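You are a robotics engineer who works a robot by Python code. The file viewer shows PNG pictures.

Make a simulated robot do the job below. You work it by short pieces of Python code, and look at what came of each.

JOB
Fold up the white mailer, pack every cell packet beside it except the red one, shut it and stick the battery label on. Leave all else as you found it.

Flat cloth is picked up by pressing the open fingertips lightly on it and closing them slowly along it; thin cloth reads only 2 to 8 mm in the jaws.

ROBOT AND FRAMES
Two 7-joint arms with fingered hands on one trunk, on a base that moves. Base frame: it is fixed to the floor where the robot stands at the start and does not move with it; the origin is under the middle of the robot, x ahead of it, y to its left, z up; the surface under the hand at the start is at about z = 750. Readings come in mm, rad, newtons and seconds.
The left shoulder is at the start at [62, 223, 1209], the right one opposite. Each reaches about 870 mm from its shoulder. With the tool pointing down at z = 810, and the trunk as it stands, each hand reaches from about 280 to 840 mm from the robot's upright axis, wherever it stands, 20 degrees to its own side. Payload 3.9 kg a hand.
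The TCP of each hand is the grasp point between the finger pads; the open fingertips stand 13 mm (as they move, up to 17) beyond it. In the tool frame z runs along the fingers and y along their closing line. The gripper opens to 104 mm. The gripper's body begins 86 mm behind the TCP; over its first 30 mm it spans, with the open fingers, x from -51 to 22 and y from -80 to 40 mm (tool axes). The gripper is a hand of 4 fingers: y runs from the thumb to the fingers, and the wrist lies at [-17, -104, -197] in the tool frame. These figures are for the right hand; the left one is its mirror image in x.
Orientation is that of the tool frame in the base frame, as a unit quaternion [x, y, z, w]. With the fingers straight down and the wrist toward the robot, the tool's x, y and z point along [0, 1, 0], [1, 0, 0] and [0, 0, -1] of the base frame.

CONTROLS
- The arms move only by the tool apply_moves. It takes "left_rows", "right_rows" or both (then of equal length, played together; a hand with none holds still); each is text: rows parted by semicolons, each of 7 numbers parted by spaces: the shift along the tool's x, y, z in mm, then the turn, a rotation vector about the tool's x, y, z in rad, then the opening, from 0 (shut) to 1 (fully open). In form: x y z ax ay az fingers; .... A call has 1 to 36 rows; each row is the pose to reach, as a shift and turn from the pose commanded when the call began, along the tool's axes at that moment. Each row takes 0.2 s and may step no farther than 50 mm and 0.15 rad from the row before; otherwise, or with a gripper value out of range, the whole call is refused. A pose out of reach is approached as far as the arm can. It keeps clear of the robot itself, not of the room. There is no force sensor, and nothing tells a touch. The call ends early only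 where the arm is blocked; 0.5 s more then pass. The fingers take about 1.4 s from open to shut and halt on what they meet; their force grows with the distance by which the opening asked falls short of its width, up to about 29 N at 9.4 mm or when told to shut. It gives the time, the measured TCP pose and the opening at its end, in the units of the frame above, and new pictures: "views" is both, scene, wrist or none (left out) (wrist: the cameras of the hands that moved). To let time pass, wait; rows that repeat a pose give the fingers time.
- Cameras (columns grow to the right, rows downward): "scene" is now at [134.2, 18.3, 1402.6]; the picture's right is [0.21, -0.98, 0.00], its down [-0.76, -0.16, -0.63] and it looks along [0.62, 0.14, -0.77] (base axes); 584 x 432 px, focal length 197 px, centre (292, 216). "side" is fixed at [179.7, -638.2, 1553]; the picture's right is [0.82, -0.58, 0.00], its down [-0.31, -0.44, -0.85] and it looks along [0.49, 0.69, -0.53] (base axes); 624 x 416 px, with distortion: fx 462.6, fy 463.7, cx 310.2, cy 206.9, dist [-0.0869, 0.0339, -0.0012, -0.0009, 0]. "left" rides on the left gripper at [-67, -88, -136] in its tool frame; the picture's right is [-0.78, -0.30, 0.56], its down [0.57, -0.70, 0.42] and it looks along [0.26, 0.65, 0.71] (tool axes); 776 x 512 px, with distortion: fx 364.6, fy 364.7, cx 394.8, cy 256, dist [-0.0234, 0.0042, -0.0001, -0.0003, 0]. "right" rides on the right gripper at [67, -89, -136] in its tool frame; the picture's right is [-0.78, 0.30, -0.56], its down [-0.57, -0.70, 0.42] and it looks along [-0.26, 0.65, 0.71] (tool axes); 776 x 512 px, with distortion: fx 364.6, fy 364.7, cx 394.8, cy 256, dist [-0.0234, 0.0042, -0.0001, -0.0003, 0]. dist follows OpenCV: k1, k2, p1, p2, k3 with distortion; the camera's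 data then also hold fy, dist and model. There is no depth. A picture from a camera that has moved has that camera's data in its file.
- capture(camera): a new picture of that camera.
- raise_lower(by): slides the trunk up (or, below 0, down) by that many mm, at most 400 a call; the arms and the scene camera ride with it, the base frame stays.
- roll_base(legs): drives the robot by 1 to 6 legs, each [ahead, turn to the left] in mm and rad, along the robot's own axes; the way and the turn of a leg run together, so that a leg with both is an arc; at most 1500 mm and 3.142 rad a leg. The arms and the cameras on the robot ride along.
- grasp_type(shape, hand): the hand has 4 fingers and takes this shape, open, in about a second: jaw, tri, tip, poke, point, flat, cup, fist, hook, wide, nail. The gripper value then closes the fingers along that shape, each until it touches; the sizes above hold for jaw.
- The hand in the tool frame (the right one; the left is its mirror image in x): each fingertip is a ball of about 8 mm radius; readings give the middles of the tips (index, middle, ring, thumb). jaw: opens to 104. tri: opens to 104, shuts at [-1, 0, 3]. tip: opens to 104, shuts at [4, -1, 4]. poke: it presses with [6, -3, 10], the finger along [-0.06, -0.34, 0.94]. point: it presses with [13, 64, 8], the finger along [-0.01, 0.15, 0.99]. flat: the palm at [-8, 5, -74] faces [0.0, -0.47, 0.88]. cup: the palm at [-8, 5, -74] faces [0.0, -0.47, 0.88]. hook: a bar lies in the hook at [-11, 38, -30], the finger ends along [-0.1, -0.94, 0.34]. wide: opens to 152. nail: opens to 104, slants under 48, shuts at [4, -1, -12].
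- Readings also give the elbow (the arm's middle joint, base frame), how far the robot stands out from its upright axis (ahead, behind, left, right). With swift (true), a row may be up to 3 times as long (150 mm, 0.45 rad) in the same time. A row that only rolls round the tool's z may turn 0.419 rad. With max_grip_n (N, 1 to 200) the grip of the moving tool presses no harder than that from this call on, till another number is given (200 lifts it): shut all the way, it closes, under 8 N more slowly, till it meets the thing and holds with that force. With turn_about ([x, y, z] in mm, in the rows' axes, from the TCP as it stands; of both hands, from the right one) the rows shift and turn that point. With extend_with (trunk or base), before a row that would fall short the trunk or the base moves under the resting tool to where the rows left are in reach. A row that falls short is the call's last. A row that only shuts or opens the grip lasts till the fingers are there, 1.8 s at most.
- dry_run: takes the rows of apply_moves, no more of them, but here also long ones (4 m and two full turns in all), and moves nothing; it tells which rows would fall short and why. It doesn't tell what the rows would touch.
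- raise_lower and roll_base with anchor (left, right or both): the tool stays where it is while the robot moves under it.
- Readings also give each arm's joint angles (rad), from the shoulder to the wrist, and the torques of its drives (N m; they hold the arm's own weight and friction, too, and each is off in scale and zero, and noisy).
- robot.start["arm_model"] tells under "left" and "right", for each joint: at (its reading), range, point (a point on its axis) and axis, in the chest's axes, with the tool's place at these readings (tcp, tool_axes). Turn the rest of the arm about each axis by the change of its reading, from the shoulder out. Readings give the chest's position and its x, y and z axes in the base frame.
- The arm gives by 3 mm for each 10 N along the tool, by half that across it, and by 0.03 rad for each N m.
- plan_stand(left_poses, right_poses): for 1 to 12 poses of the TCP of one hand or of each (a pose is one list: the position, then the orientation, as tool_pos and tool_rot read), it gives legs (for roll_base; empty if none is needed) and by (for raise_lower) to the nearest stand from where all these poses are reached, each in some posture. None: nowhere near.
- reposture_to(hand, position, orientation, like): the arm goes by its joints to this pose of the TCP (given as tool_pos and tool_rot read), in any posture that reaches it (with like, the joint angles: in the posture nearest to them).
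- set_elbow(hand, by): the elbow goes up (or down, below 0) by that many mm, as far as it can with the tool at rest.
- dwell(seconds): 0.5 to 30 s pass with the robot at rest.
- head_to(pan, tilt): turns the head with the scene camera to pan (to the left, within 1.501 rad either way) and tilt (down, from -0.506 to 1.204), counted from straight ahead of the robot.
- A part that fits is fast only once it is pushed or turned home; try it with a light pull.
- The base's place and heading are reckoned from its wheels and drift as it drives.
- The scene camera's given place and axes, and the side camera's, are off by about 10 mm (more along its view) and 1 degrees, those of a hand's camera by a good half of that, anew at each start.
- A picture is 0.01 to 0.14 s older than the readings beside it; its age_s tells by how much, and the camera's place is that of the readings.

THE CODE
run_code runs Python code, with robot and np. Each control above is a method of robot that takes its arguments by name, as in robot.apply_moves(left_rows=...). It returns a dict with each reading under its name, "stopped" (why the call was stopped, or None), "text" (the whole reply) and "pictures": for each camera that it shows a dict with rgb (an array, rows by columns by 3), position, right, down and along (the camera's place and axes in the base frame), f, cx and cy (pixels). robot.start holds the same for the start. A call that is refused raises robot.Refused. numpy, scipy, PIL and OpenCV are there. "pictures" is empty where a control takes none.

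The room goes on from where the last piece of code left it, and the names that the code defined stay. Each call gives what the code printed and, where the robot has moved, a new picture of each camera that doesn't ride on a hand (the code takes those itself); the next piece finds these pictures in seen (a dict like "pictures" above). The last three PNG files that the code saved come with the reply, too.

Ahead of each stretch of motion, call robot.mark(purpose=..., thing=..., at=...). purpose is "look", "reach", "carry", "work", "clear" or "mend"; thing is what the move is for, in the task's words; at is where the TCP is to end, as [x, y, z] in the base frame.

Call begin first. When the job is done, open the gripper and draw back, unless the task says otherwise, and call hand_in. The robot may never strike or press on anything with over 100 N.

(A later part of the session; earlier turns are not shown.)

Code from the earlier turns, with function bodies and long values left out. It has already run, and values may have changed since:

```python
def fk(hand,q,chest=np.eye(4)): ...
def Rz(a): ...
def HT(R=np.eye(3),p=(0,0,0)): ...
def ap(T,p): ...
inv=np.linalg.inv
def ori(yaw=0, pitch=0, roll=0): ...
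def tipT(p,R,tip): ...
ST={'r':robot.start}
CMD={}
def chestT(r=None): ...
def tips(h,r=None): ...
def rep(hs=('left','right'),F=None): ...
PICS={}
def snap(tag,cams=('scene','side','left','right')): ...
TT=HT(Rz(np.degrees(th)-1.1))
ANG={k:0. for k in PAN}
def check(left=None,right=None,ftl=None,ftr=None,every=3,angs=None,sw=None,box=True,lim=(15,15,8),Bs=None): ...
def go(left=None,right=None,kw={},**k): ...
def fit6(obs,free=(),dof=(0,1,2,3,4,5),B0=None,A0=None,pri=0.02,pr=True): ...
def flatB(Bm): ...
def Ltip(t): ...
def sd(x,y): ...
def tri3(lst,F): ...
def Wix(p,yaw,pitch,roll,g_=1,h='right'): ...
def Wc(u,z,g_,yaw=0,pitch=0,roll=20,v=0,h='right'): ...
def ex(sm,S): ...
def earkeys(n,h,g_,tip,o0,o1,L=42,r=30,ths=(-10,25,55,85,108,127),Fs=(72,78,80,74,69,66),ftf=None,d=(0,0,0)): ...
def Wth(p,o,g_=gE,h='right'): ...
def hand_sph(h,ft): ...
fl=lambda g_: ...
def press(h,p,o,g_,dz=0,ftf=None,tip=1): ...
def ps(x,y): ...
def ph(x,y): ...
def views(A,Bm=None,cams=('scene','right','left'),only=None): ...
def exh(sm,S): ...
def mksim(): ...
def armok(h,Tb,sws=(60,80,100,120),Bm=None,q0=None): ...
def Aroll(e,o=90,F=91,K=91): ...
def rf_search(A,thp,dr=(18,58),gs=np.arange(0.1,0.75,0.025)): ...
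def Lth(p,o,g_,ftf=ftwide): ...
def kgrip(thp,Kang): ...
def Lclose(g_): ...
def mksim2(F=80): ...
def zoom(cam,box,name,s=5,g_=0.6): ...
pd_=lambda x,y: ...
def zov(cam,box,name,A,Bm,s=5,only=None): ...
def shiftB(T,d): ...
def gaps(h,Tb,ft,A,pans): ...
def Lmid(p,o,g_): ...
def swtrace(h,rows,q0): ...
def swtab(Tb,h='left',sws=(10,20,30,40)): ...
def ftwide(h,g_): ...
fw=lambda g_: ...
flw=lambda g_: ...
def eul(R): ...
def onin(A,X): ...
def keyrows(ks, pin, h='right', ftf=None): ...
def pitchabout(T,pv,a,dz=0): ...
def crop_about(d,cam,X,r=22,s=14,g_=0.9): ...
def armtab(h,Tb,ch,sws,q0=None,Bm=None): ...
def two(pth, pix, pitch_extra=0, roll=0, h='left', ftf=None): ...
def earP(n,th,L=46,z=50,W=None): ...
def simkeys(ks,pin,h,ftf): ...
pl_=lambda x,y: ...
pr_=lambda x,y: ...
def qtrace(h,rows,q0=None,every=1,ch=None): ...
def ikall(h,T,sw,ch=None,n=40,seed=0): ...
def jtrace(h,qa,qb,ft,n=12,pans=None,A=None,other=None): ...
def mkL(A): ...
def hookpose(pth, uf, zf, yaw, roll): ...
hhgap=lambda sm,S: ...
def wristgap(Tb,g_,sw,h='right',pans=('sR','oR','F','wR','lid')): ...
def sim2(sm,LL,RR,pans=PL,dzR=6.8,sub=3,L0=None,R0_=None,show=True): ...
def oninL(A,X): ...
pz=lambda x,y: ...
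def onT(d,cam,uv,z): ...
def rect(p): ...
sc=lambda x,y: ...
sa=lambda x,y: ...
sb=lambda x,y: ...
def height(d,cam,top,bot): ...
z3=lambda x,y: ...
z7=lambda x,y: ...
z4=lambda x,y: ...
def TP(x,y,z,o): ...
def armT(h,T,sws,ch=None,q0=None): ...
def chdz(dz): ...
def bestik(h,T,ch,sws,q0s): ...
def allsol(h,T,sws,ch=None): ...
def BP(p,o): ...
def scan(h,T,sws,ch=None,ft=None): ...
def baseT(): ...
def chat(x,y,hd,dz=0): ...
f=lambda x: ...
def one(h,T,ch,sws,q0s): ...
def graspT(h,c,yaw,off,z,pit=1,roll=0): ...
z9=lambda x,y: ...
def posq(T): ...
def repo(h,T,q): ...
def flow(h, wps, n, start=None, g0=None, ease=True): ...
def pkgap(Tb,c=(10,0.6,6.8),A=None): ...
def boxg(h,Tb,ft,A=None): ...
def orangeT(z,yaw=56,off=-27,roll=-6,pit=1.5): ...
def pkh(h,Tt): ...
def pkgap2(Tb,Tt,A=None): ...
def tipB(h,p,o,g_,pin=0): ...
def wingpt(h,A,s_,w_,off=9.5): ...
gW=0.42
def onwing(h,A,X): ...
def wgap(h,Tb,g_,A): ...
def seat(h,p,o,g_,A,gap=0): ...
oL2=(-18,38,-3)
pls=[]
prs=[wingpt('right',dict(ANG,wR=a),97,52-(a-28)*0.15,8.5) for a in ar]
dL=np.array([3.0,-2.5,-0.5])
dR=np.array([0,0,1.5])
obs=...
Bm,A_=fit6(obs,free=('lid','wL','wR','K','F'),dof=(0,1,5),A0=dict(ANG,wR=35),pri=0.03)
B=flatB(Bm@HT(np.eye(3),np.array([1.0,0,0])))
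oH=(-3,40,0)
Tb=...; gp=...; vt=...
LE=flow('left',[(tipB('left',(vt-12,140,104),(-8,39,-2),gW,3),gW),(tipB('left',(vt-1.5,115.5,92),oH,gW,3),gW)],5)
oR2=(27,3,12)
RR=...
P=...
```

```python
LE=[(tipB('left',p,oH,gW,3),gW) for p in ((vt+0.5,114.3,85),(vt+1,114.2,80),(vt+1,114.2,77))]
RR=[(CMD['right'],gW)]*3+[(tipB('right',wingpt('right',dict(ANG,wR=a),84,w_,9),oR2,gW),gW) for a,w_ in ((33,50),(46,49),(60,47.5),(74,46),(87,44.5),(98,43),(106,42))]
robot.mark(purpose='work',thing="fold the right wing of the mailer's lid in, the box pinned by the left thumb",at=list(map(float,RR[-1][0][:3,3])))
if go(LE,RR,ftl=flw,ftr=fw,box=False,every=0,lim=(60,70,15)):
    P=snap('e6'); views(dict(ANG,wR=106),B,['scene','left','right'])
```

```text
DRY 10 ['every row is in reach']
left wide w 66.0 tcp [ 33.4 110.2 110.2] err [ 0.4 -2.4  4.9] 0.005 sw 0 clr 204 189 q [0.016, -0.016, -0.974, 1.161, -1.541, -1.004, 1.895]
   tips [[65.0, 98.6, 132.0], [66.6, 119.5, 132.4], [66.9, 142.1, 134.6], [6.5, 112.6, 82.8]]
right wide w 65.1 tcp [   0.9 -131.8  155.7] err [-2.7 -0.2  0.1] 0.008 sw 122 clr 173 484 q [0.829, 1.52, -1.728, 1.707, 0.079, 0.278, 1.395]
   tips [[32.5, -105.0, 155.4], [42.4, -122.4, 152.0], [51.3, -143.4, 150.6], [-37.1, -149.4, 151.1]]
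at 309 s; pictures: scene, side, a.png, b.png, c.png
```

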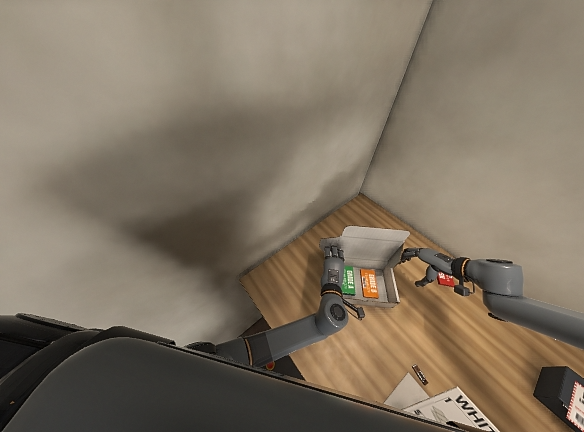

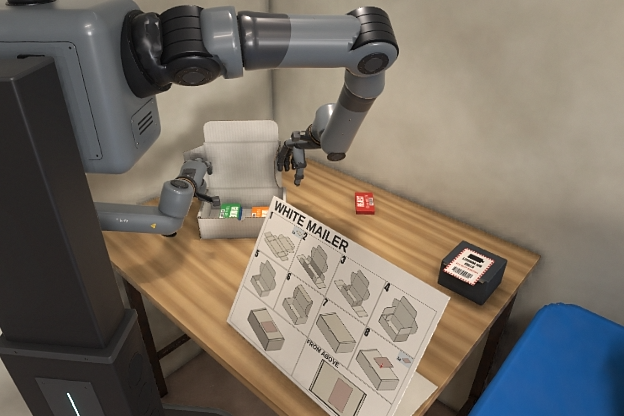

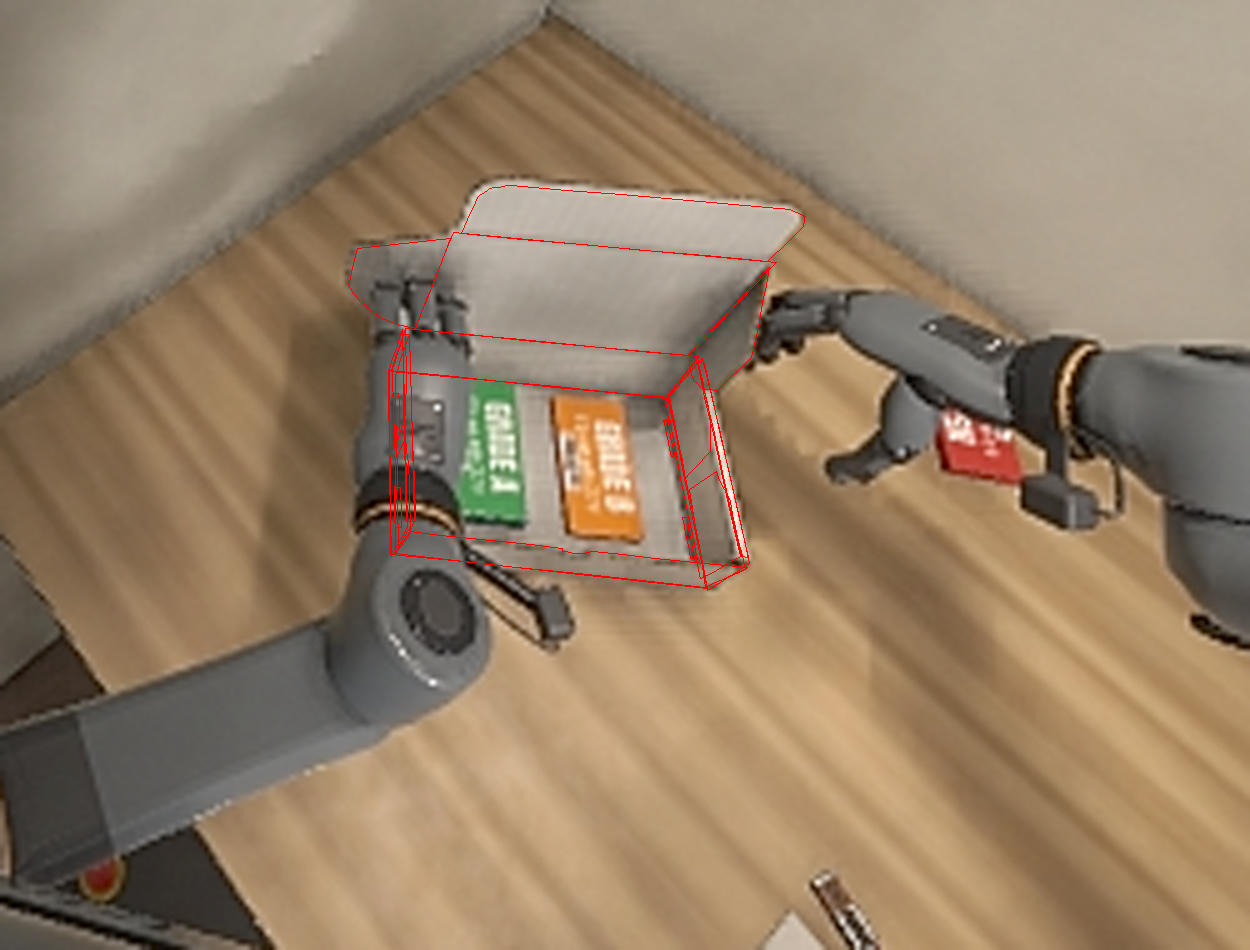

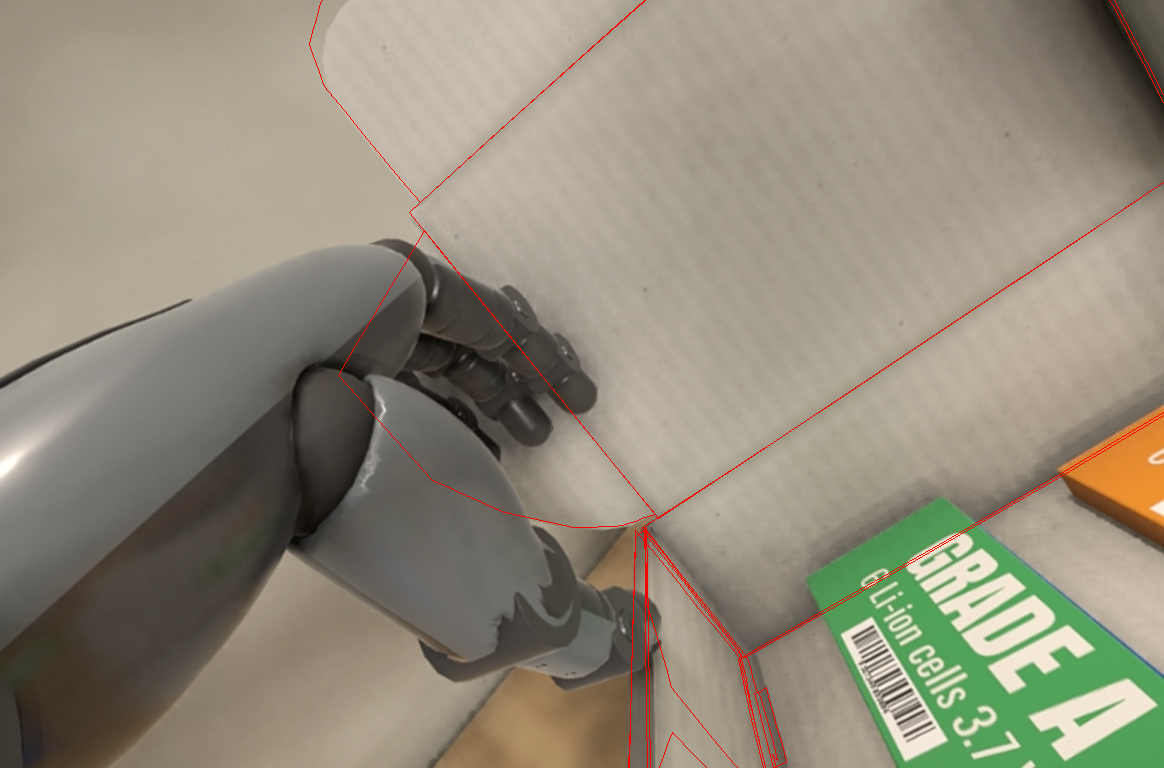

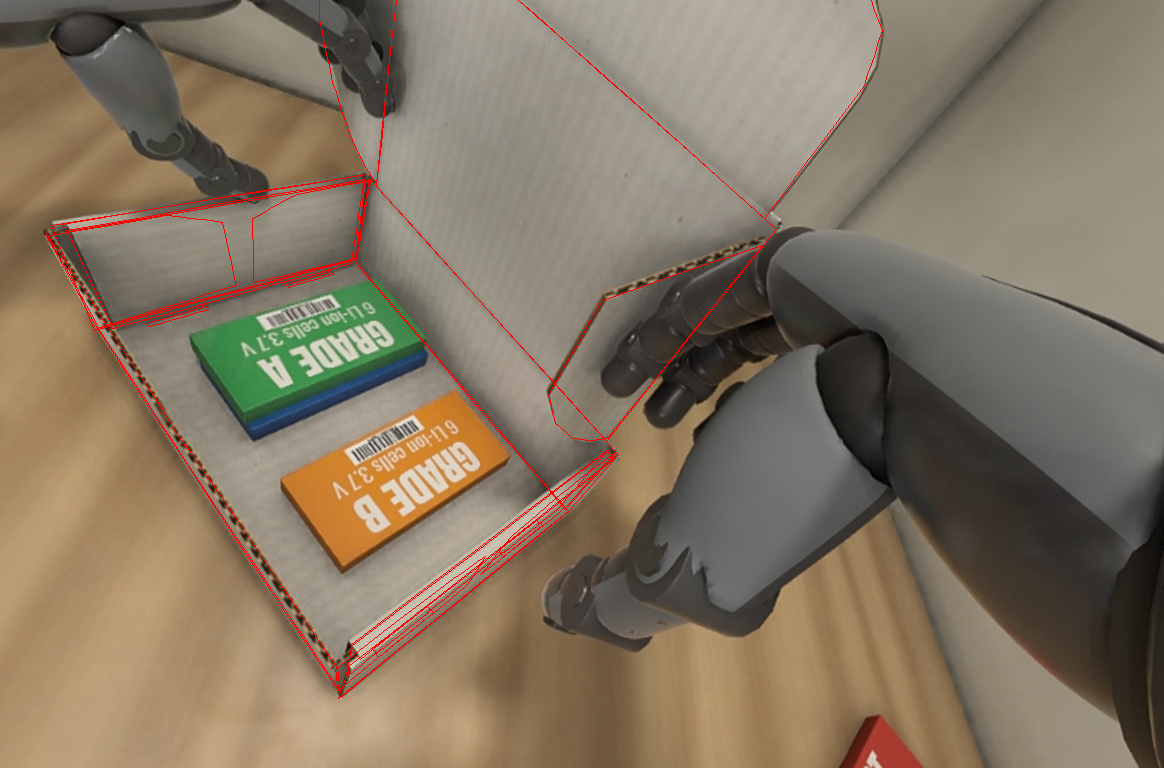

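```python
ANG.update(wR=106,lid=3.5)
pix0=ap(inv(B)@CMD['right'],fw(gW)[0]); print(pix0,onwing('right',ANG,pix0))
def twoR(pth,pix,roll):
    p,o,g_=two(pth,pix,roll=roll,h='right'); return o,g_
pix1=wingpt('right',dict(ANG,wR=104),76,41,9)
for vt_,roll in ((-45,10),(-45,25),(-30,25),(-45,40)):
    o,g_=twoR((vt_,-115,83.3),pix1,roll); Tb=tipT(pix1,ori(*o),fw(g_)[0]); print(vt_,np.round(o,1),round(g_,2),boxg('right',Tb,fw(g_),dict(ANG,wR=104)),gaps('right',Tb,fw(g_),dict(ANG,wR=104),['wR','lid','F'])[0])
    rows=keyrows([(pix0,oR2,gW,0),(pix1,o,g_,8)],0,'right',ftwide); qtrace('right',rows,every=2)
```

```text
[  34.1 -104.6  155.8] [[83.2, 43.4, 9.4]]
-45 [ 6.2 39.1 10. ] 0.58 ('sR', (-1.0, 39)) {'wR': (-0.2, 9), 'lid': (32.7, 9), 'F': (25.9, 38)}
1 e0 sw110 card112 wall501 elbw728 [0.21, 1.47, -1.07, 1.82, 0.39, 0.12, 0.94]
3 e0 sw91 card55 wall515 elbw755 [-0.22, 1.2, -0.58, 1.83, 0.36, 0.06, 0.72]
5 e0 sw73 card-13 wall522 elbw748 [-0.38, 0.89, -0.38, 1.79, 0.26, 0.1, 0.57]
7 e0 sw57 card-37 wall522 elbw717 [-0.44, 0.62, -0.28, 1.72, 0.2, 0.21, 0.43]
-45 [18.8 40.8 25. ] 0.58 ('sR', (-1.0, 39)) {'wR': (-0.2, 9), 'lid': (29.9, 19), 'F': (26.3, 38)}
1 e0 sw116 card131 wall506 elbw715 [0.39, 1.49, -1.29, 1.75, 0.39, 0.27, 1.02]
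3 e0 sw109 card94 wall525 elbw734 [0.09, 1.38, -0.98, 1.73, 0.57, 0.33, 0.77]
5 e0 sw104 card58 wall537 elbw739 [-0.06, 1.24, -0.83, 1.67, 0.66, 0.44, 0.64]
7 e0 sw99 card22 wall542 elbw733 [-0.12, 1.09, -0.79, 1.58, 0.71, 0.59, 0.56]
-30 [23.6 47.2 25. ] 0.5 ('sR', (-1.0, 39)) {'wR': (-0.2, 9), 'lid': (28.4, 19), 'F': (36.7, 36)}
1 e0 sw115 card130 wall507 elbw714 [0.38, 1.47, -1.28, 1.73, 0.4, 0.3, 1.0]
3 e0 sw110 card95 wall527 elbw729 [0.11, 1.36, -1.02, 1.68, 0.58, 0.41, 0.76]
5 e0 sw106 card60 wall539 elbw730 [0.0, 1.22, -0.92, 1.59, 0.66, 0.57, 0.63]
7 e0 sw102 card27 wall542 elbw717 [-0.02, 1.07, -0.9, 1.45, 0.7, 0.77, 0.58]
-45 [35.3 47.6 40. ] 0.58 ('sR', (-1.0, 39)) {'wR': (-0.3, 9), 'lid': (24.7, 19), 'F': (27.0, 38)}
1 e0 sw119 card148 wall510 elbw701 [0.52, 1.46, -1.45, 1.64, 0.34, 0.42, 1.13]
3 e0 sw119 card125 wall532 elbw703 [0.38, 1.37, -1.34, 1.53, 0.5, 0.62, 1.01]
5 e0 sw118 card101 wall543 elbw694 [0.31, 1.24, -1.32, 1.38, 0.6, 0.85, 0.98]
7 e0 sw117 card72 wall543 elbw674 [0.28, 1.07, -1.31, 1.18, 0.67, 1.07, 1.0]
at 309 s; pictures: none, as the robot has not moved
```

```python
for vt_,roll in ((-48,42),(-52,46)):
    o,g_=twoR((vt_,-115,83.3),pix1,roll); Tb=tipT(pix1,ori(*o),fw(g_)[0]); print(vt_,np.round(o,1),round(g_,2),gaps('right',Tb,fw(g_),dict(ANG,wR=104),['wR','lid','F','sR','oR','tuck'])[0],ap(Tb,fw(g_)).round().tolist())
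    rows=keyrows([(pix0,oR2,gW,0),(pix1,o,g_,9)],0,'right',ftwide); qtrace('right',rows,every=3); print([ap(inv(B)@T,fw(gg)[3]).round().tolist() for T,gg in rows])
    print(armT('right',rows[-1][0],(80,100,120,135),q0=[0.28,1.07,-1.31,1.18,0.67,1.07,1.0]))
```

```text
-48 [36.6 47.7 42. ] 0.59 {'wR': (-0.2, 9), 'lid': (24.5, 19), 'F': (24.4, 39), 'sR': (-1.0, 39), 'oR': (0.0, 39), 'tuck': (67.7, 5)} [[37.0, -106.0, 149.0], [47.0, -120.0, 134.0], [56.0, -137.0, 120.0], [-48.0, -115.0, 83.0]]
2 e0 sw119 card142 wall518 elbw701 [0.48, 1.43, -1.42, 1.6, 0.4, 0.5, 1.1]
5 e0 sw120 card112 wall542 elbw695 [0.35, 1.28, -1.36, 1.41, 0.57, 0.8, 1.02]
8 e0 sw118 card75 wall543 elbw669 [0.31, 1.06, -1.35, 1.14, 0.67, 1.11, 1.05]
[[-36.0, -149.0, 144.0], [-39.0, -147.0, 136.0], [-41.0, -145.0, 128.0], [-43.0, -142.0, 120.0], [-45.0, -138.0, 112.0], [-47.0, -134.0, 104.0], [-47.0, -128.0, 97.0], [-48.0, -122.0, 90.0], [-48.0, -115.0, 83.0]]
sw80 e0 c11 w546 [0.03, 0.82, -0.68, 0.99, -0.0, 1.08, 1.36]
   sw100 e0 c47 w545 [0.14, 0.97, -1.02, 1.07, 0.37, 1.07, 1.19]
   sw120 e0 c78 w542 [0.33, 1.07, -1.4, 1.15, 0.7, 1.12, 1.03]
   sw135 e0 c95 w540 [0.51, 1.1, -1.7, 1.19, 0.93, 1.19, 0.93]
-52 [40.6 49.4 46. ] 0.61 {'wR': (-0.2, 9), 'lid': (23.7, 19), 'F': (20.6, 39), 'sR': (-1.0, 39), 'oR': (0.0, 39), 'tuck': (68.9, 6)} [[37.0, -106.0, 149.0], [47.0, -118.0, 133.0], [57.0, -134.0, 118.0], [-52.0, -115.0, 83.0]]
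2 e0 sw120 card147 wall519 elbw697 [0.52, 1.43, -1.46, 1.57, 0.38, 0.55, 1.14]
5 e0 sw121 card119 wall541 elbw685 [0.4, 1.26, -1.42, 1.34, 0.55, 0.87, 1.09]
8 e0 sw119 card80 wall542 elbw653 [0.36, 1.01, -1.43, 1.03, 0.66, 1.21, 1.15]
[[-37.0, -149.0, 144.0], [-40.0, -148.0, 136.0], [-42.0, -146.0, 128.0], [-45.0, -143.0, 120.0], [-47.0, -139.0, 112.0], [-49.0, -134.0, 104.0], [-50.0, -129.0, 97.0], [-51.0, -122.0, 90.0], [-52.0, -115.0, 83.0]]
sw80 e0 c13 w546 [0.09, 0.8, -0.74, 0.87, 0.0, 1.18, 1.43]
   sw100 e0 c48 w544 [0.2, 0.93, -1.08, 0.96, 0.35, 1.17, 1.28]
   sw120 e0 c81 w542 [0.36, 1.02, -1.44, 1.03, 0.67, 1.21, 1.14]
   sw135 e0 c97 w540 [0.52, 1.04, -1.73, 1.07, 0.89, 1.27, 1.05]
at 309 s; pictures: none, as the robot has not moved
```

```python
o,gR=twoR((-42,-115,83.3),pix1,42); oR3=tuple(o); print(np.round(o,1),gR)
RR=keyrows([(pix0,oR2,gW,0),(pix1+[0,0,10],oR3,gR,8)],0,'right',ftwide)
print([ap(inv(B)@T,fw(gg)[3]).round().tolist() for T,gg in RR])
robot.mark(purpose='work',thing='right side wall of the white mailer: pin it with the thumb while the index keeps the wing',at=list(map(float,RR[-1][0][:3,3])))
if go(None,RR,ftl=flw,ftr=fw,box=False,every=0,lim=(60,70,15)):
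    P=snap('e7'); views(dict(ANG,wR=104),B,['scene','left','right'])
```

```text
[40.  50.8 42. ] 0.5608571031165926
[[-36.0, -149.0, 144.0], [-38.0, -147.0, 136.0], [-40.0, -144.0, 128.0], [-41.0, -140.0, 120.0], [-42.0, -135.0, 113.0], [-43.0, -129.0, 106.0], [-43.0, -123.0, 99.0], [-42.0, -115.0, 93.0]]
DRY 8 ['every row is in reach']
right wide w 85.2 tcp [  -0.8 -118.5  122.5] err [-0.7 -2.2 -1.8] 0.008 sw 119 clr 80 541 q [0.332, 1.051, -1.384, 1.107, 0.682, 1.175, 1.052]
   tips [[38.2, -108.1, 159.3], [46.4, -121.9, 141.8], [56.4, -137.4, 127.9], [-41.3, -115.4, 91.8]]
at 312 s; pictures: scene, side, a.png, b.png, c.png
```

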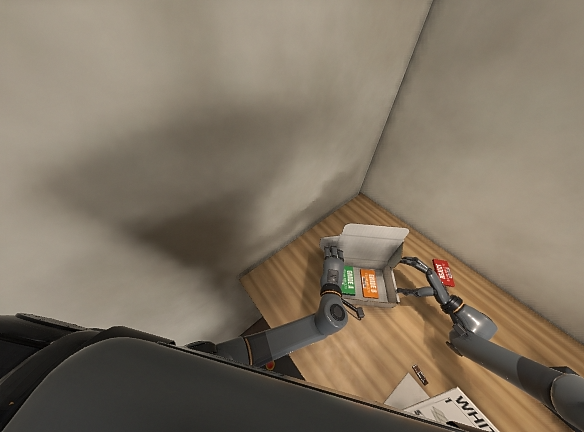

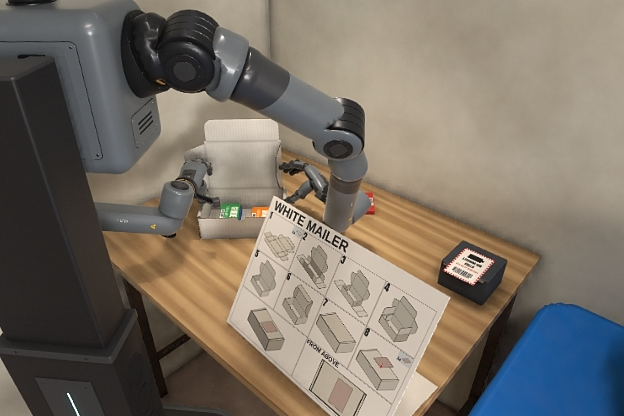

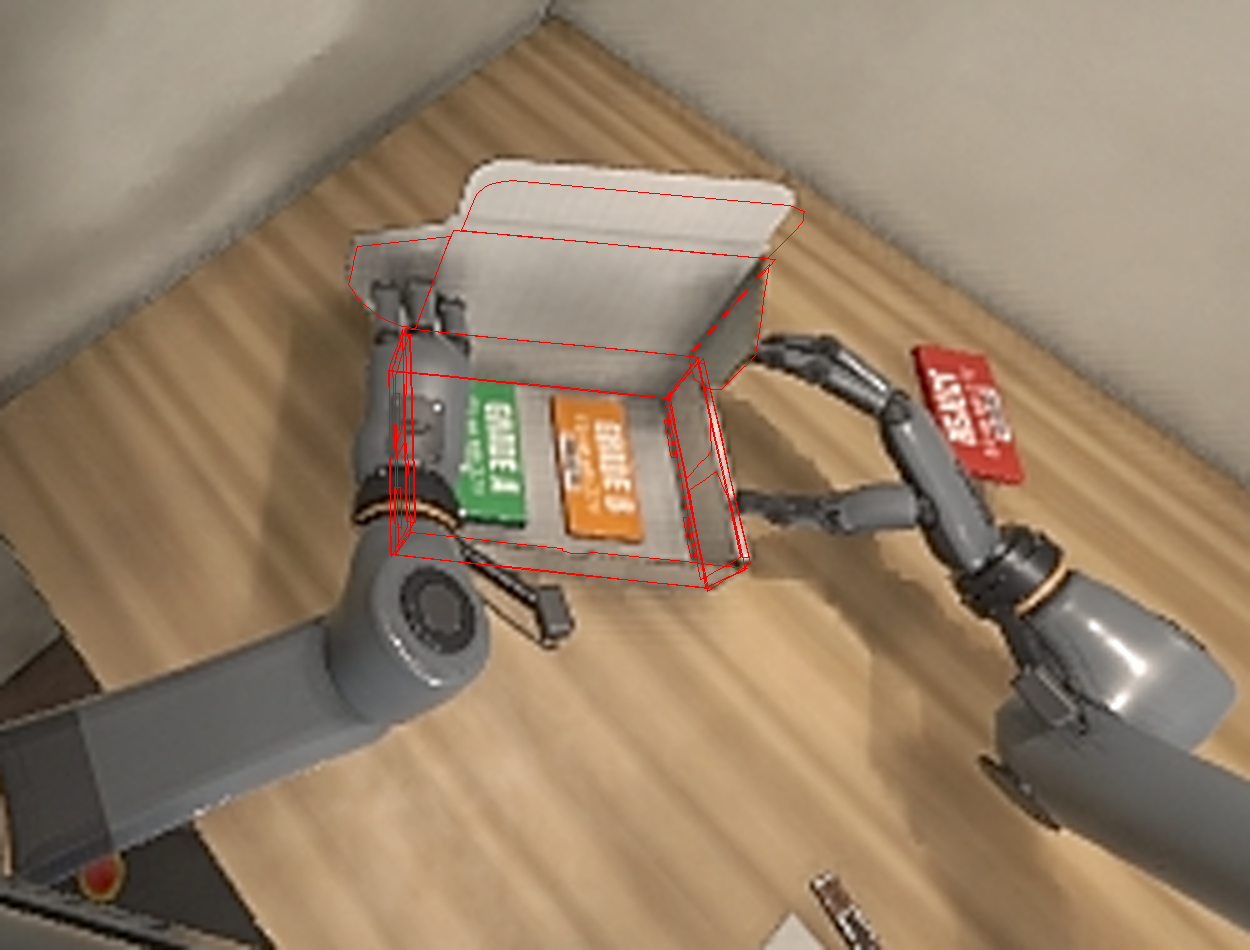

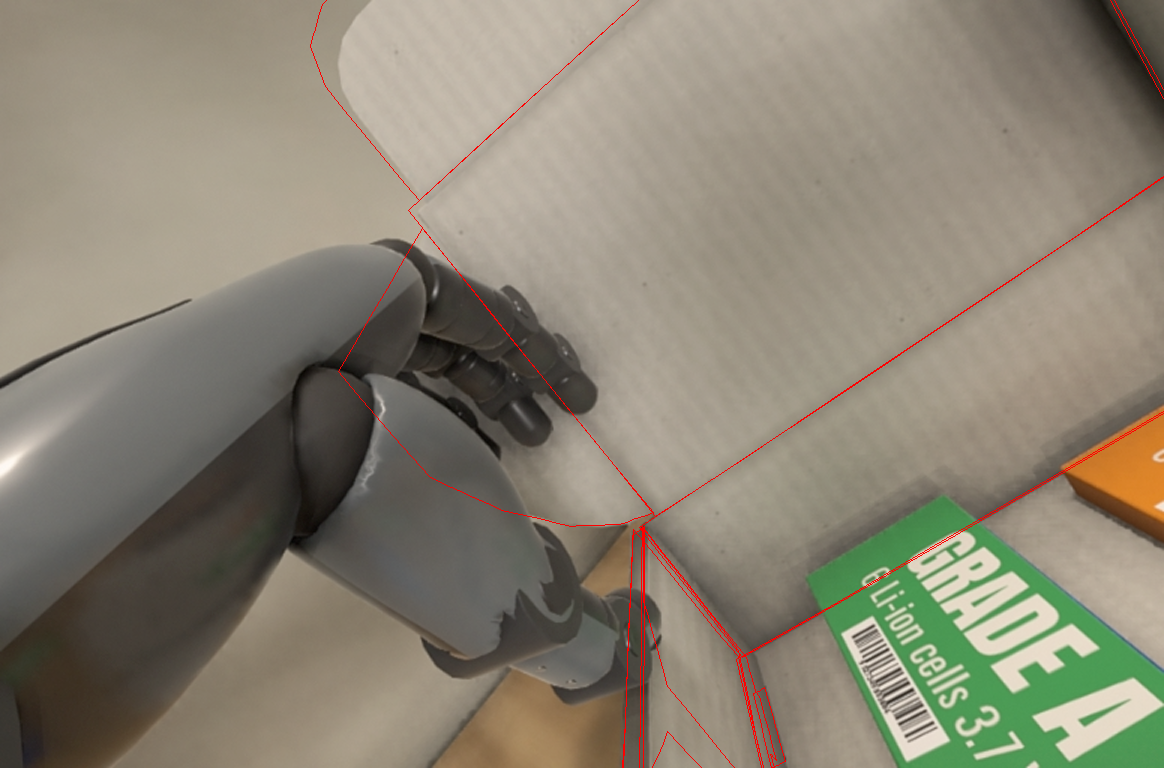

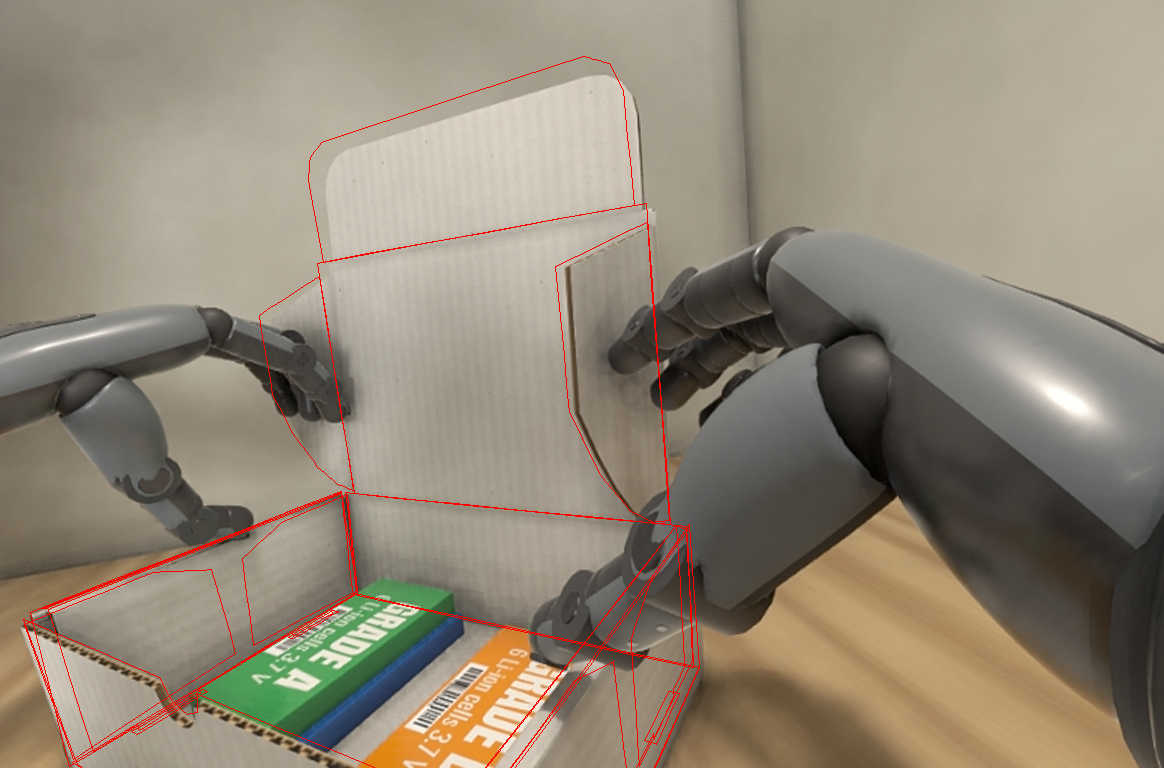

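```python
rep(['left']); print(ST['r']['left_fingertips'])
obs=[(P,'right','lid',(294,-107.5),ph(656,210)),(P,'right','lid',(294,107.5),ph(324,264)),(P,'right','wR',(267,-169),ph(569,265)),(P,'right','wR',(213,-169),ph(577,414)),(P,'right','floor',(74.5,110.7),ph(357,596)),(P,'right','F',(-146.5,115.5),ph(24,627)),(P,'right','lid',(147,107.5),ph(354,490)),(P,'right','wL',(267,169),ph(267,317)),
     (P,'left','lid',(294,107.5),ph(414,210)),(P,'left','floor',(74.5,110.7),ph(741,656)),
     (P,'scene','floor',(-76,118),ps(392,558)),(P,'scene','floor',(-76,-118),ps(708,589)),(P,'scene','F',(-146,-116),ps(750,566)),(P,'scene','wL',(267,169),ps(354,236)),(P,'scene','lid',(294,-107.5),ps(768,252))]
Bm,A_=fit6(obs,free=('lid','wL','wR','K','F'),dof=(0,1,5),A0=ANG,pri=0.05)
print(onwing('right',A_,ap(inv(Bm),tips('right'))[0]))
```

```text
left wide w 67.2 tcp [ 34.8 110.9 110.8] err [ 1.8 -1.7  5.5] 0.008 sw 1 clr 206 187 q [0.021, -0.014, -0.972, 1.155, -1.545, -1.005, 1.902]
   tips [[66.3, 99.3, 132.8], [67.9, 120.2, 133.3], [68.2, 142.8, 135.5], [8.1, 113.4, 83.2]]
[[-10.1, 38.6, 4.0], [10.9, 39.4, 4.0], [33.4, 40.2, 1.7], [1.2, -38.3, 3.6]]
pose [ 2.3 -0.8  0.   0.   0.   1.6] {'lid': 6.5, 'wL': -0.3, 'wR': 105.1, 'K': 83.6, 'F': 85.9} res [-3.3 -1.6 -0.5 -0.2 -1.5  1.1  1.9 -4.6  1.3  0.4 -1.7 -3.3  2.1  0.1  0.  -1.3 -1.7  3.   6.3 -0.4  0.4 -0.3  0.4 -1.4  0.  -0.9  0.2  0.4  0.1 -1.4]
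[[86.8, 48.5, 13.8]]
at 312 s; pictures: none, as the robot has not moved
```

```python
ANG.update(K=86,lid=2.5,wL=2,wR=101)
RR=[(shiftB(CMD['right'],d),gR) for d in ((0,0.8,-7),(0,1.2,-12),(0,1.2,-14.5))]
oL_=(-20,3,-12)
pL0=wingpt('left',ANG,92,50,15); print(pL0)
LE=[(CMD['left'],gW)]*3+flow('left',[(tipB('left',(56,108,146),(-4,38,-1),gW),gW),(tipB('left',(52,160,156),(-12,26,-5),gW),gW),(tipB('left',(72,190,162),(-17,12,-9),gW),gW),(tipB('left',pL0+[2,24,0],(-19,5,-11),gW),gW),(tipB('left',pL0,oL_,gW),gW)],11)
for T,g_ in LE[3:]: print(ap(inv(B)@T,flw(g_)[0]).round(),ap(inv(B)@T,flw(g_)[3]).round(),boxg('left',inv(B)@T,flw(g_)))
qtrace('left',LE,every=2)
robot.mark(purpose='reach',thing="left wing of the mailer's lid",at=list(map(float,LE[-1][0][:3,3])))
ok=check(LE,RR,ftl=flw,ftr=fw,box=False,every=0,lim=(60,70,15))
```

```text
[ 96.1 158.  164.4]
left max step 22 mm 0.090 rad
[ 60. 104. 138.] [ -3. 117.  89.] ('sL', (4.8, 39))
[ 55. 114. 149.] [-10. 129. 103.] ('wL', (14.5, 29))
[ 53. 133. 153.] [-14. 150. 111.] ('wL', (14.7, 29))
[ 52. 153. 155.] [-17. 174. 118.] ('wL', (15.0, 16))
[ 53. 167. 157.] [-18. 191. 126.] ('wL', (17.8, 6))
[ 58. 180. 159.] [-14. 206. 133.] ('wL', (14.5, 6))
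[ 67. 189. 161.] [ -6. 218. 141.] ('wL', (14.0, 6))
[ 80. 189. 163.] [  6. 220. 149.] ('wL', (10.6, 9))
[ 98. 183. 165.] [ 25. 217. 157.] ('wL', (12.8, 9))
[ 97. 168. 165.] [ 25. 204. 159.] ('wL', (7.3, 9))
[ 96. 158. 164.] [ 24. 194. 160.] ('wL', (5.8, 9))
1 e0 sw1 card206 wall187 elbw187 [0.02, -0.01, -0.97, 1.15, -1.54, -1.0, 1.91]
3 e0 sw-1 card210 wall189 elbw189 [-0.02, 0.01, -0.97, 1.23, -1.52, -0.98, 1.85]
5 e0 sw-3 card246 wall186 elbw186 [-0.14, 0.11, -0.91, 1.52, -1.31, -0.82, 1.59]
7 e0 sw1 card287 wall176 elbw176 [-0.21, 0.21, -0.85, 1.76, -0.91, -0.73, 1.22]
9 e0 sw12 card328 wall135 elbw135 [-0.12, 0.31, -0.81, 1.91, -0.44, -0.86, 0.93]
11 e0 sw22 card363 wall89 elbw89 [0.08, 0.34, -0.75, 1.89, -0.03, -1.02, 0.77]
13 e0 sw21 card352 wall89 elbw89 [0.14, 0.3, -0.77, 1.85, 0.02, -1.06, 0.77]
at 312 s; pictures: none, as the robot has not moved
```

```python
if go(LE,RR,ftl=flw,ftr=fw,box=False,every=0,lim=(60,70,15)):
    P=snap('e8'); views(ANG,B,['scene','left','right'])
```

```text
DRY 14 ['every row is in reach']
left wide w 64.4 tcp [ 63.4 179.8 165.2] err [ 0.9 -1.3  0.9] 0.002 sw 25 clr 354 72 q [0.173, 0.353, -0.812, 1.859, 0.038, -1.052, 0.824]
   tips [[96.2, 156.8, 165.4], [104.1, 175.9, 161.1], [112.4, 196.8, 158.7], [24.8, 192.6, 160.7]]
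right wide w 83.6 tcp [  -0.1 -116.8  109.4] err [ 0.1 -1.6 -0.4] 0.006 sw 118 clr 74 541 q [0.333, 1.004, -1.396, 1.038, 0.679, 1.196, 1.059]
   tips [[35.9, -106.9, 142.7], [47.2, -120.1, 128.5], [57.3, -135.5, 114.6], [-37.8, -112.1, 83.5]]
at 317 s; pictures: scene, side, a.png, b.png, c.png
```

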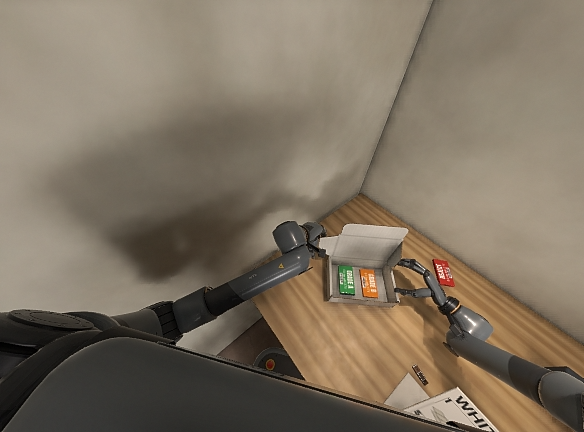

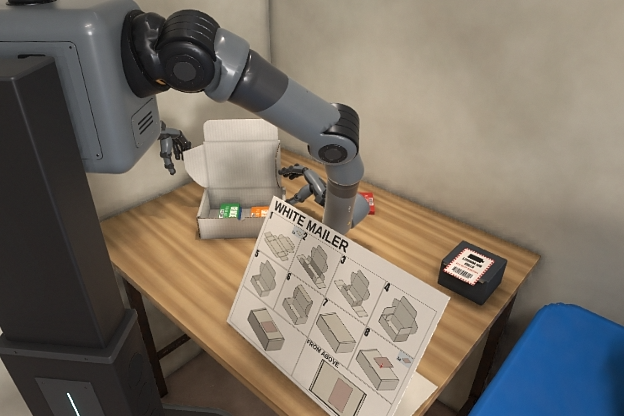

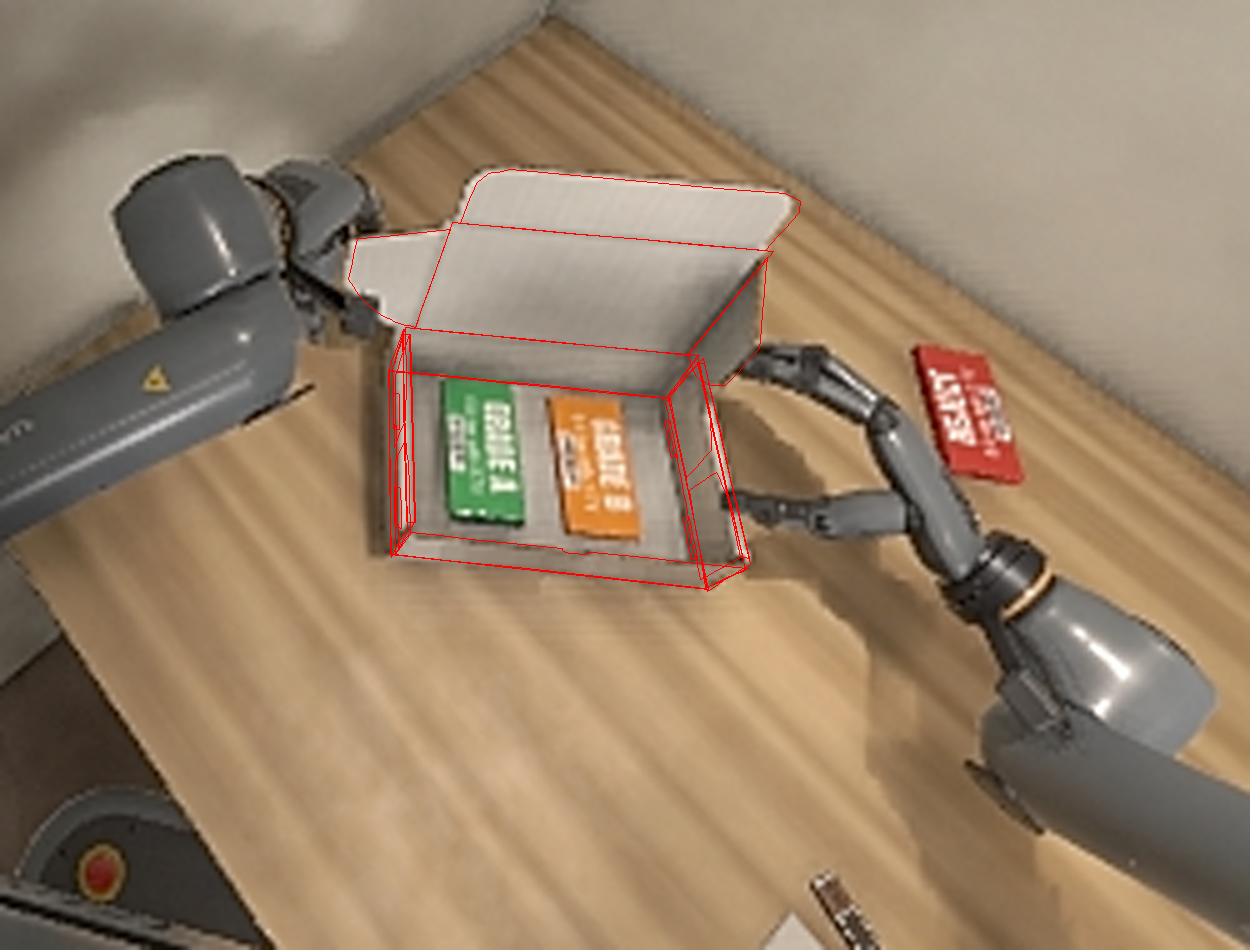

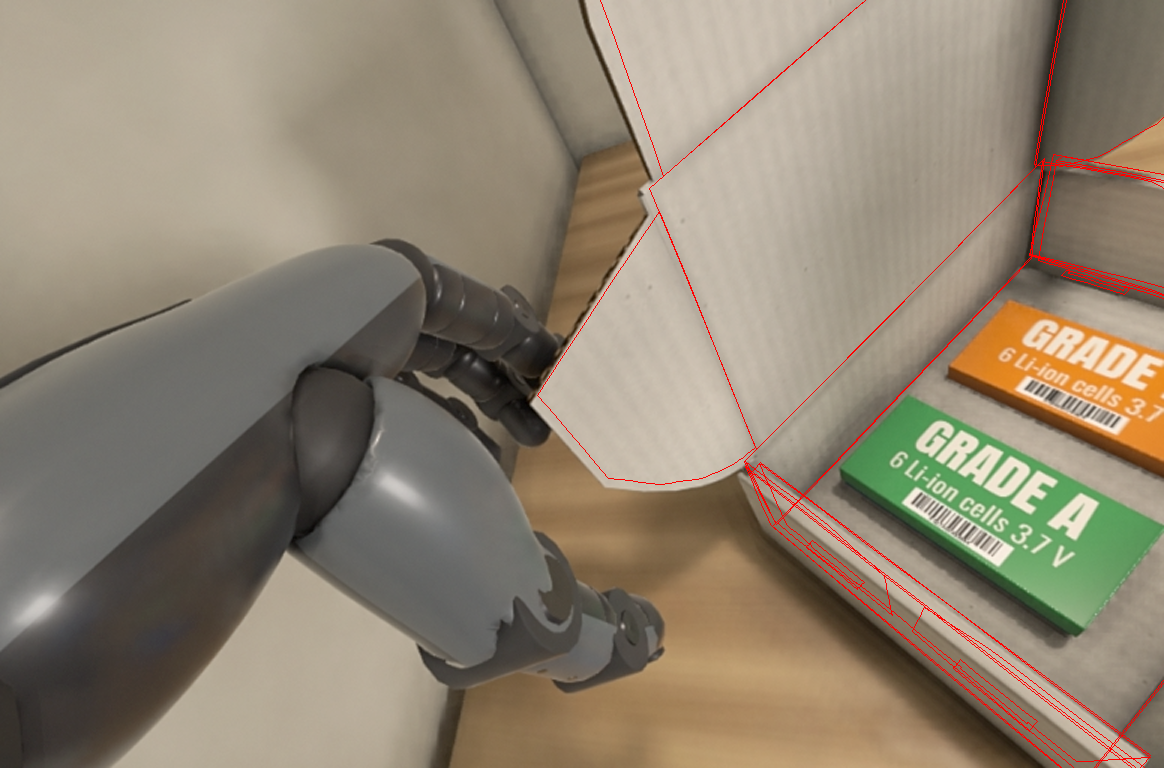

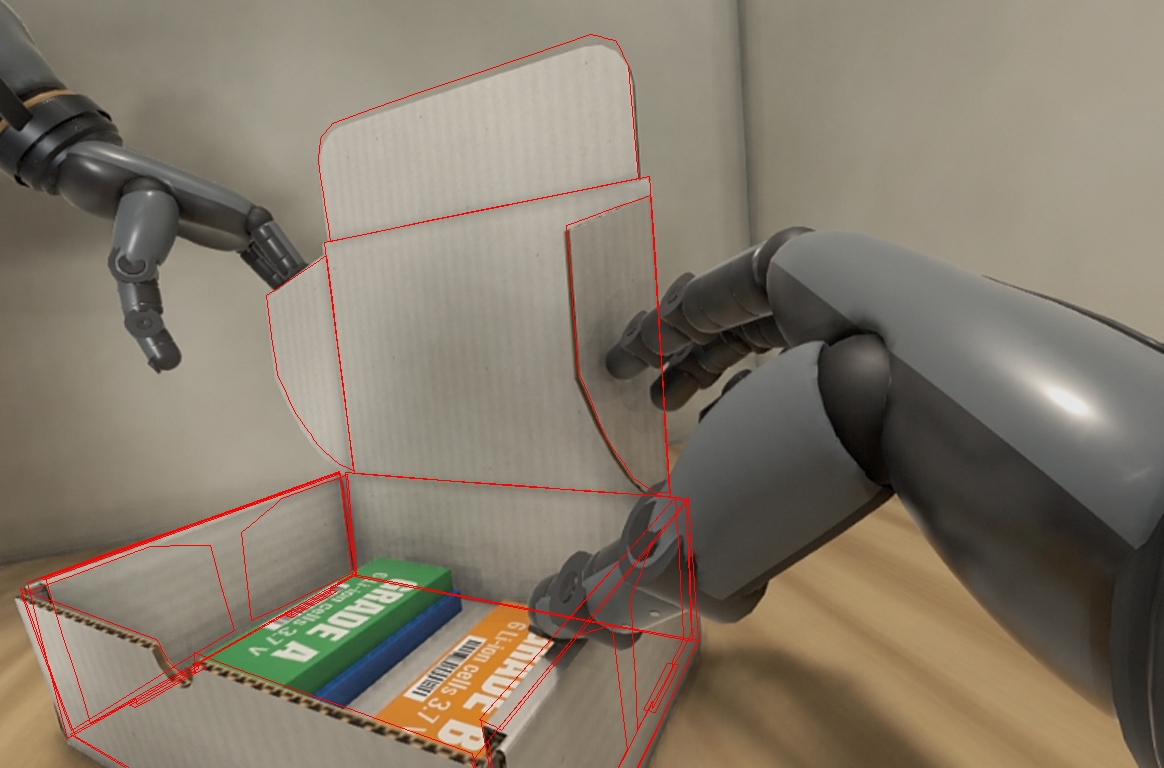

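```python
def dF(h,ra,rb):
    q=np.array(rb[h+'_joint angles']); F,pts,ax=fk(h,q,chestT()); p=ap(F,np.array(rb[h+'_fingertips'][3],float)); J=np.cross(ax,p-pts)/1000
    dt=np.array(rb[h+'_joint torques'])-np.array(ra[h+'_joint torques']); f=np.linalg.lstsq(J,dt,rcond=None)[0]; return (B[:3,:3].T@f).round(1),dt.round(2),(J@f-dt).round(2)
print(dF('right',PICS['e7']['r'],PICS['e8']['r'])); print(dF('left',PICS['e5']['r'],PICS['e6']['r']))
print(PICS['e7']['r']['right_fingertips'],PICS['e8']['r']['right_fingertips'])
zoom('right',(300,330,480,480),'a.png',6,0.7)
```

```text
(array([-2.1, -0.7, -4.4]), array([-3.2, -0.4, -1.2, -1.2, -0.2, -0.4, -0.2]), array([ 0.5,  0.4, -0.7,  0.4, -0.2, -0.4, -0.1]))
(array([  3. ,  -2.2, -13. ]), array([-3.1,  3. ,  0.1, -5.1,  1.6,  0.6, -0.1]), array([-0.2, -0. ,  0.2,  0.2,  0. ,  0.3, -0. ]))
[[12.1, 53.1, 4.2], [-11.4, 49.7, 3.7], [-34.3, 49.9, 0.8], [0.4, -50.7, 3.6]] [[11.0, 48.6, 4.2], [-11.4, 49.7, 3.7], [-34.3, 49.9, 0.8], [3.1, -45.7, 3.7]]
at 317 s; pictures: a.png
```

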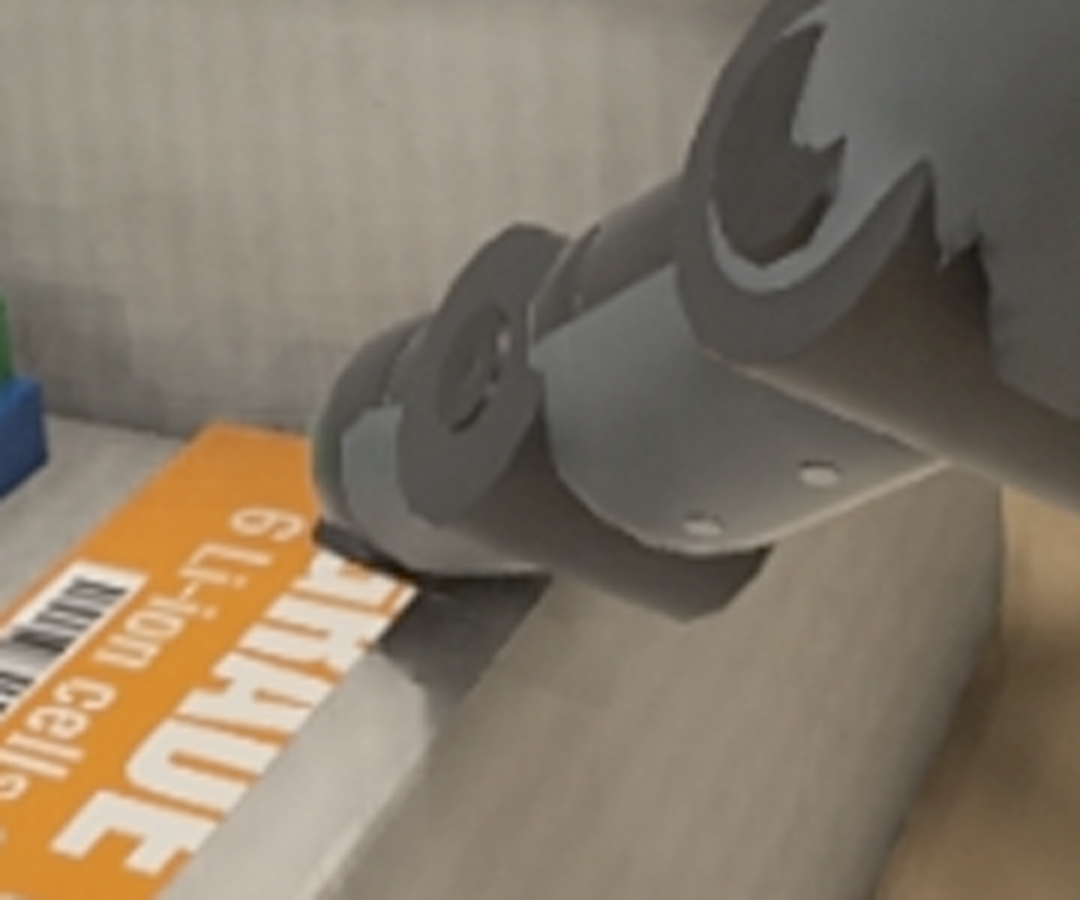

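```python
B=B@HT(Rz(0.3),np.array([-0.3,2.0,0]))
RR=[(shiftB(CMD['right'],d),gR) for d in ((0,0,-3),(0,0,-5.5))]
LE=[(tipB('left',wingpt('left',ANG,92,50,11),oL_,gW),gW)]*2+[(tipB('left',wingpt('left',dict(ANG,wL=a),92,w_,9),oL_,gW),gW) for a,w_ in ((11,49.5),(23,48.5),(36,47),(50,45.5),(64,44),(77,42),(88,40.5),(96,39.5))]
qtrace('left',LE,every=3)
robot.mark(purpose='work',thing="fold the left wing of the mailer's lid in",at=list(map(float,LE[-1][0][:3,3])))
if go(LE,RR,ftl=flw,ftr=fw,box=False,every=0,lim=(60,60,15)):
    P=snap('e9'); views(dict(ANG,wL=96),B,['scene','left','right']); print(dF('right',PICS['e7']['r'],ST['r'])[0])
```

```text
2 e0 sw24 card348 wall78 elbw78 [0.13, 0.36, -0.83, 1.9, -0.0, -1.06, 0.84]
5 e0 sw21 card324 wall93 elbw93 [0.08, 0.34, -0.88, 1.94, -0.08, -1.09, 0.88]
8 e0 sw17 card298 wall105 elbw105 [0.1, 0.28, -0.92, 1.9, -0.14, -1.11, 0.91]
9 e0 sw17 card293 wall107 elbw107 [0.1, 0.26, -0.93, 1.89, -0.15, -1.11, 0.92]
DRY 10 ['every row is in reach']
left wide w 63.5 tcp [  7.8 135.5 166.3] err [-1.2  0.1  0.6] 0.003 sw 17 clr 293 106 q [0.106, 0.267, -0.93, 1.894, -0.15, -1.119, 0.925]
   tips [[40.8, 112.7, 166.5], [48.5, 131.8, 162.2], [56.8, 152.7, 159.9], [-30.8, 148.2, 161.7]]
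right wide w 83.0 tcp [   1.3 -117.3  106. ] err [ 1.7 -0.2  1.7] 0.011 sw 118 clr 72 541 q [0.339, 0.983, -1.403, 1.007, 0.677, 1.204, 1.07]
   tips [[39.2, -107.9, 140.5], [48.6, -121.0, 124.9], [58.5, -136.4, 110.9], [-36.3, -110.6, 83.7]]
[-2.6 -1.2 -7.5]
at 320 s; pictures: scene, side, a.png, b.png, c.png
```

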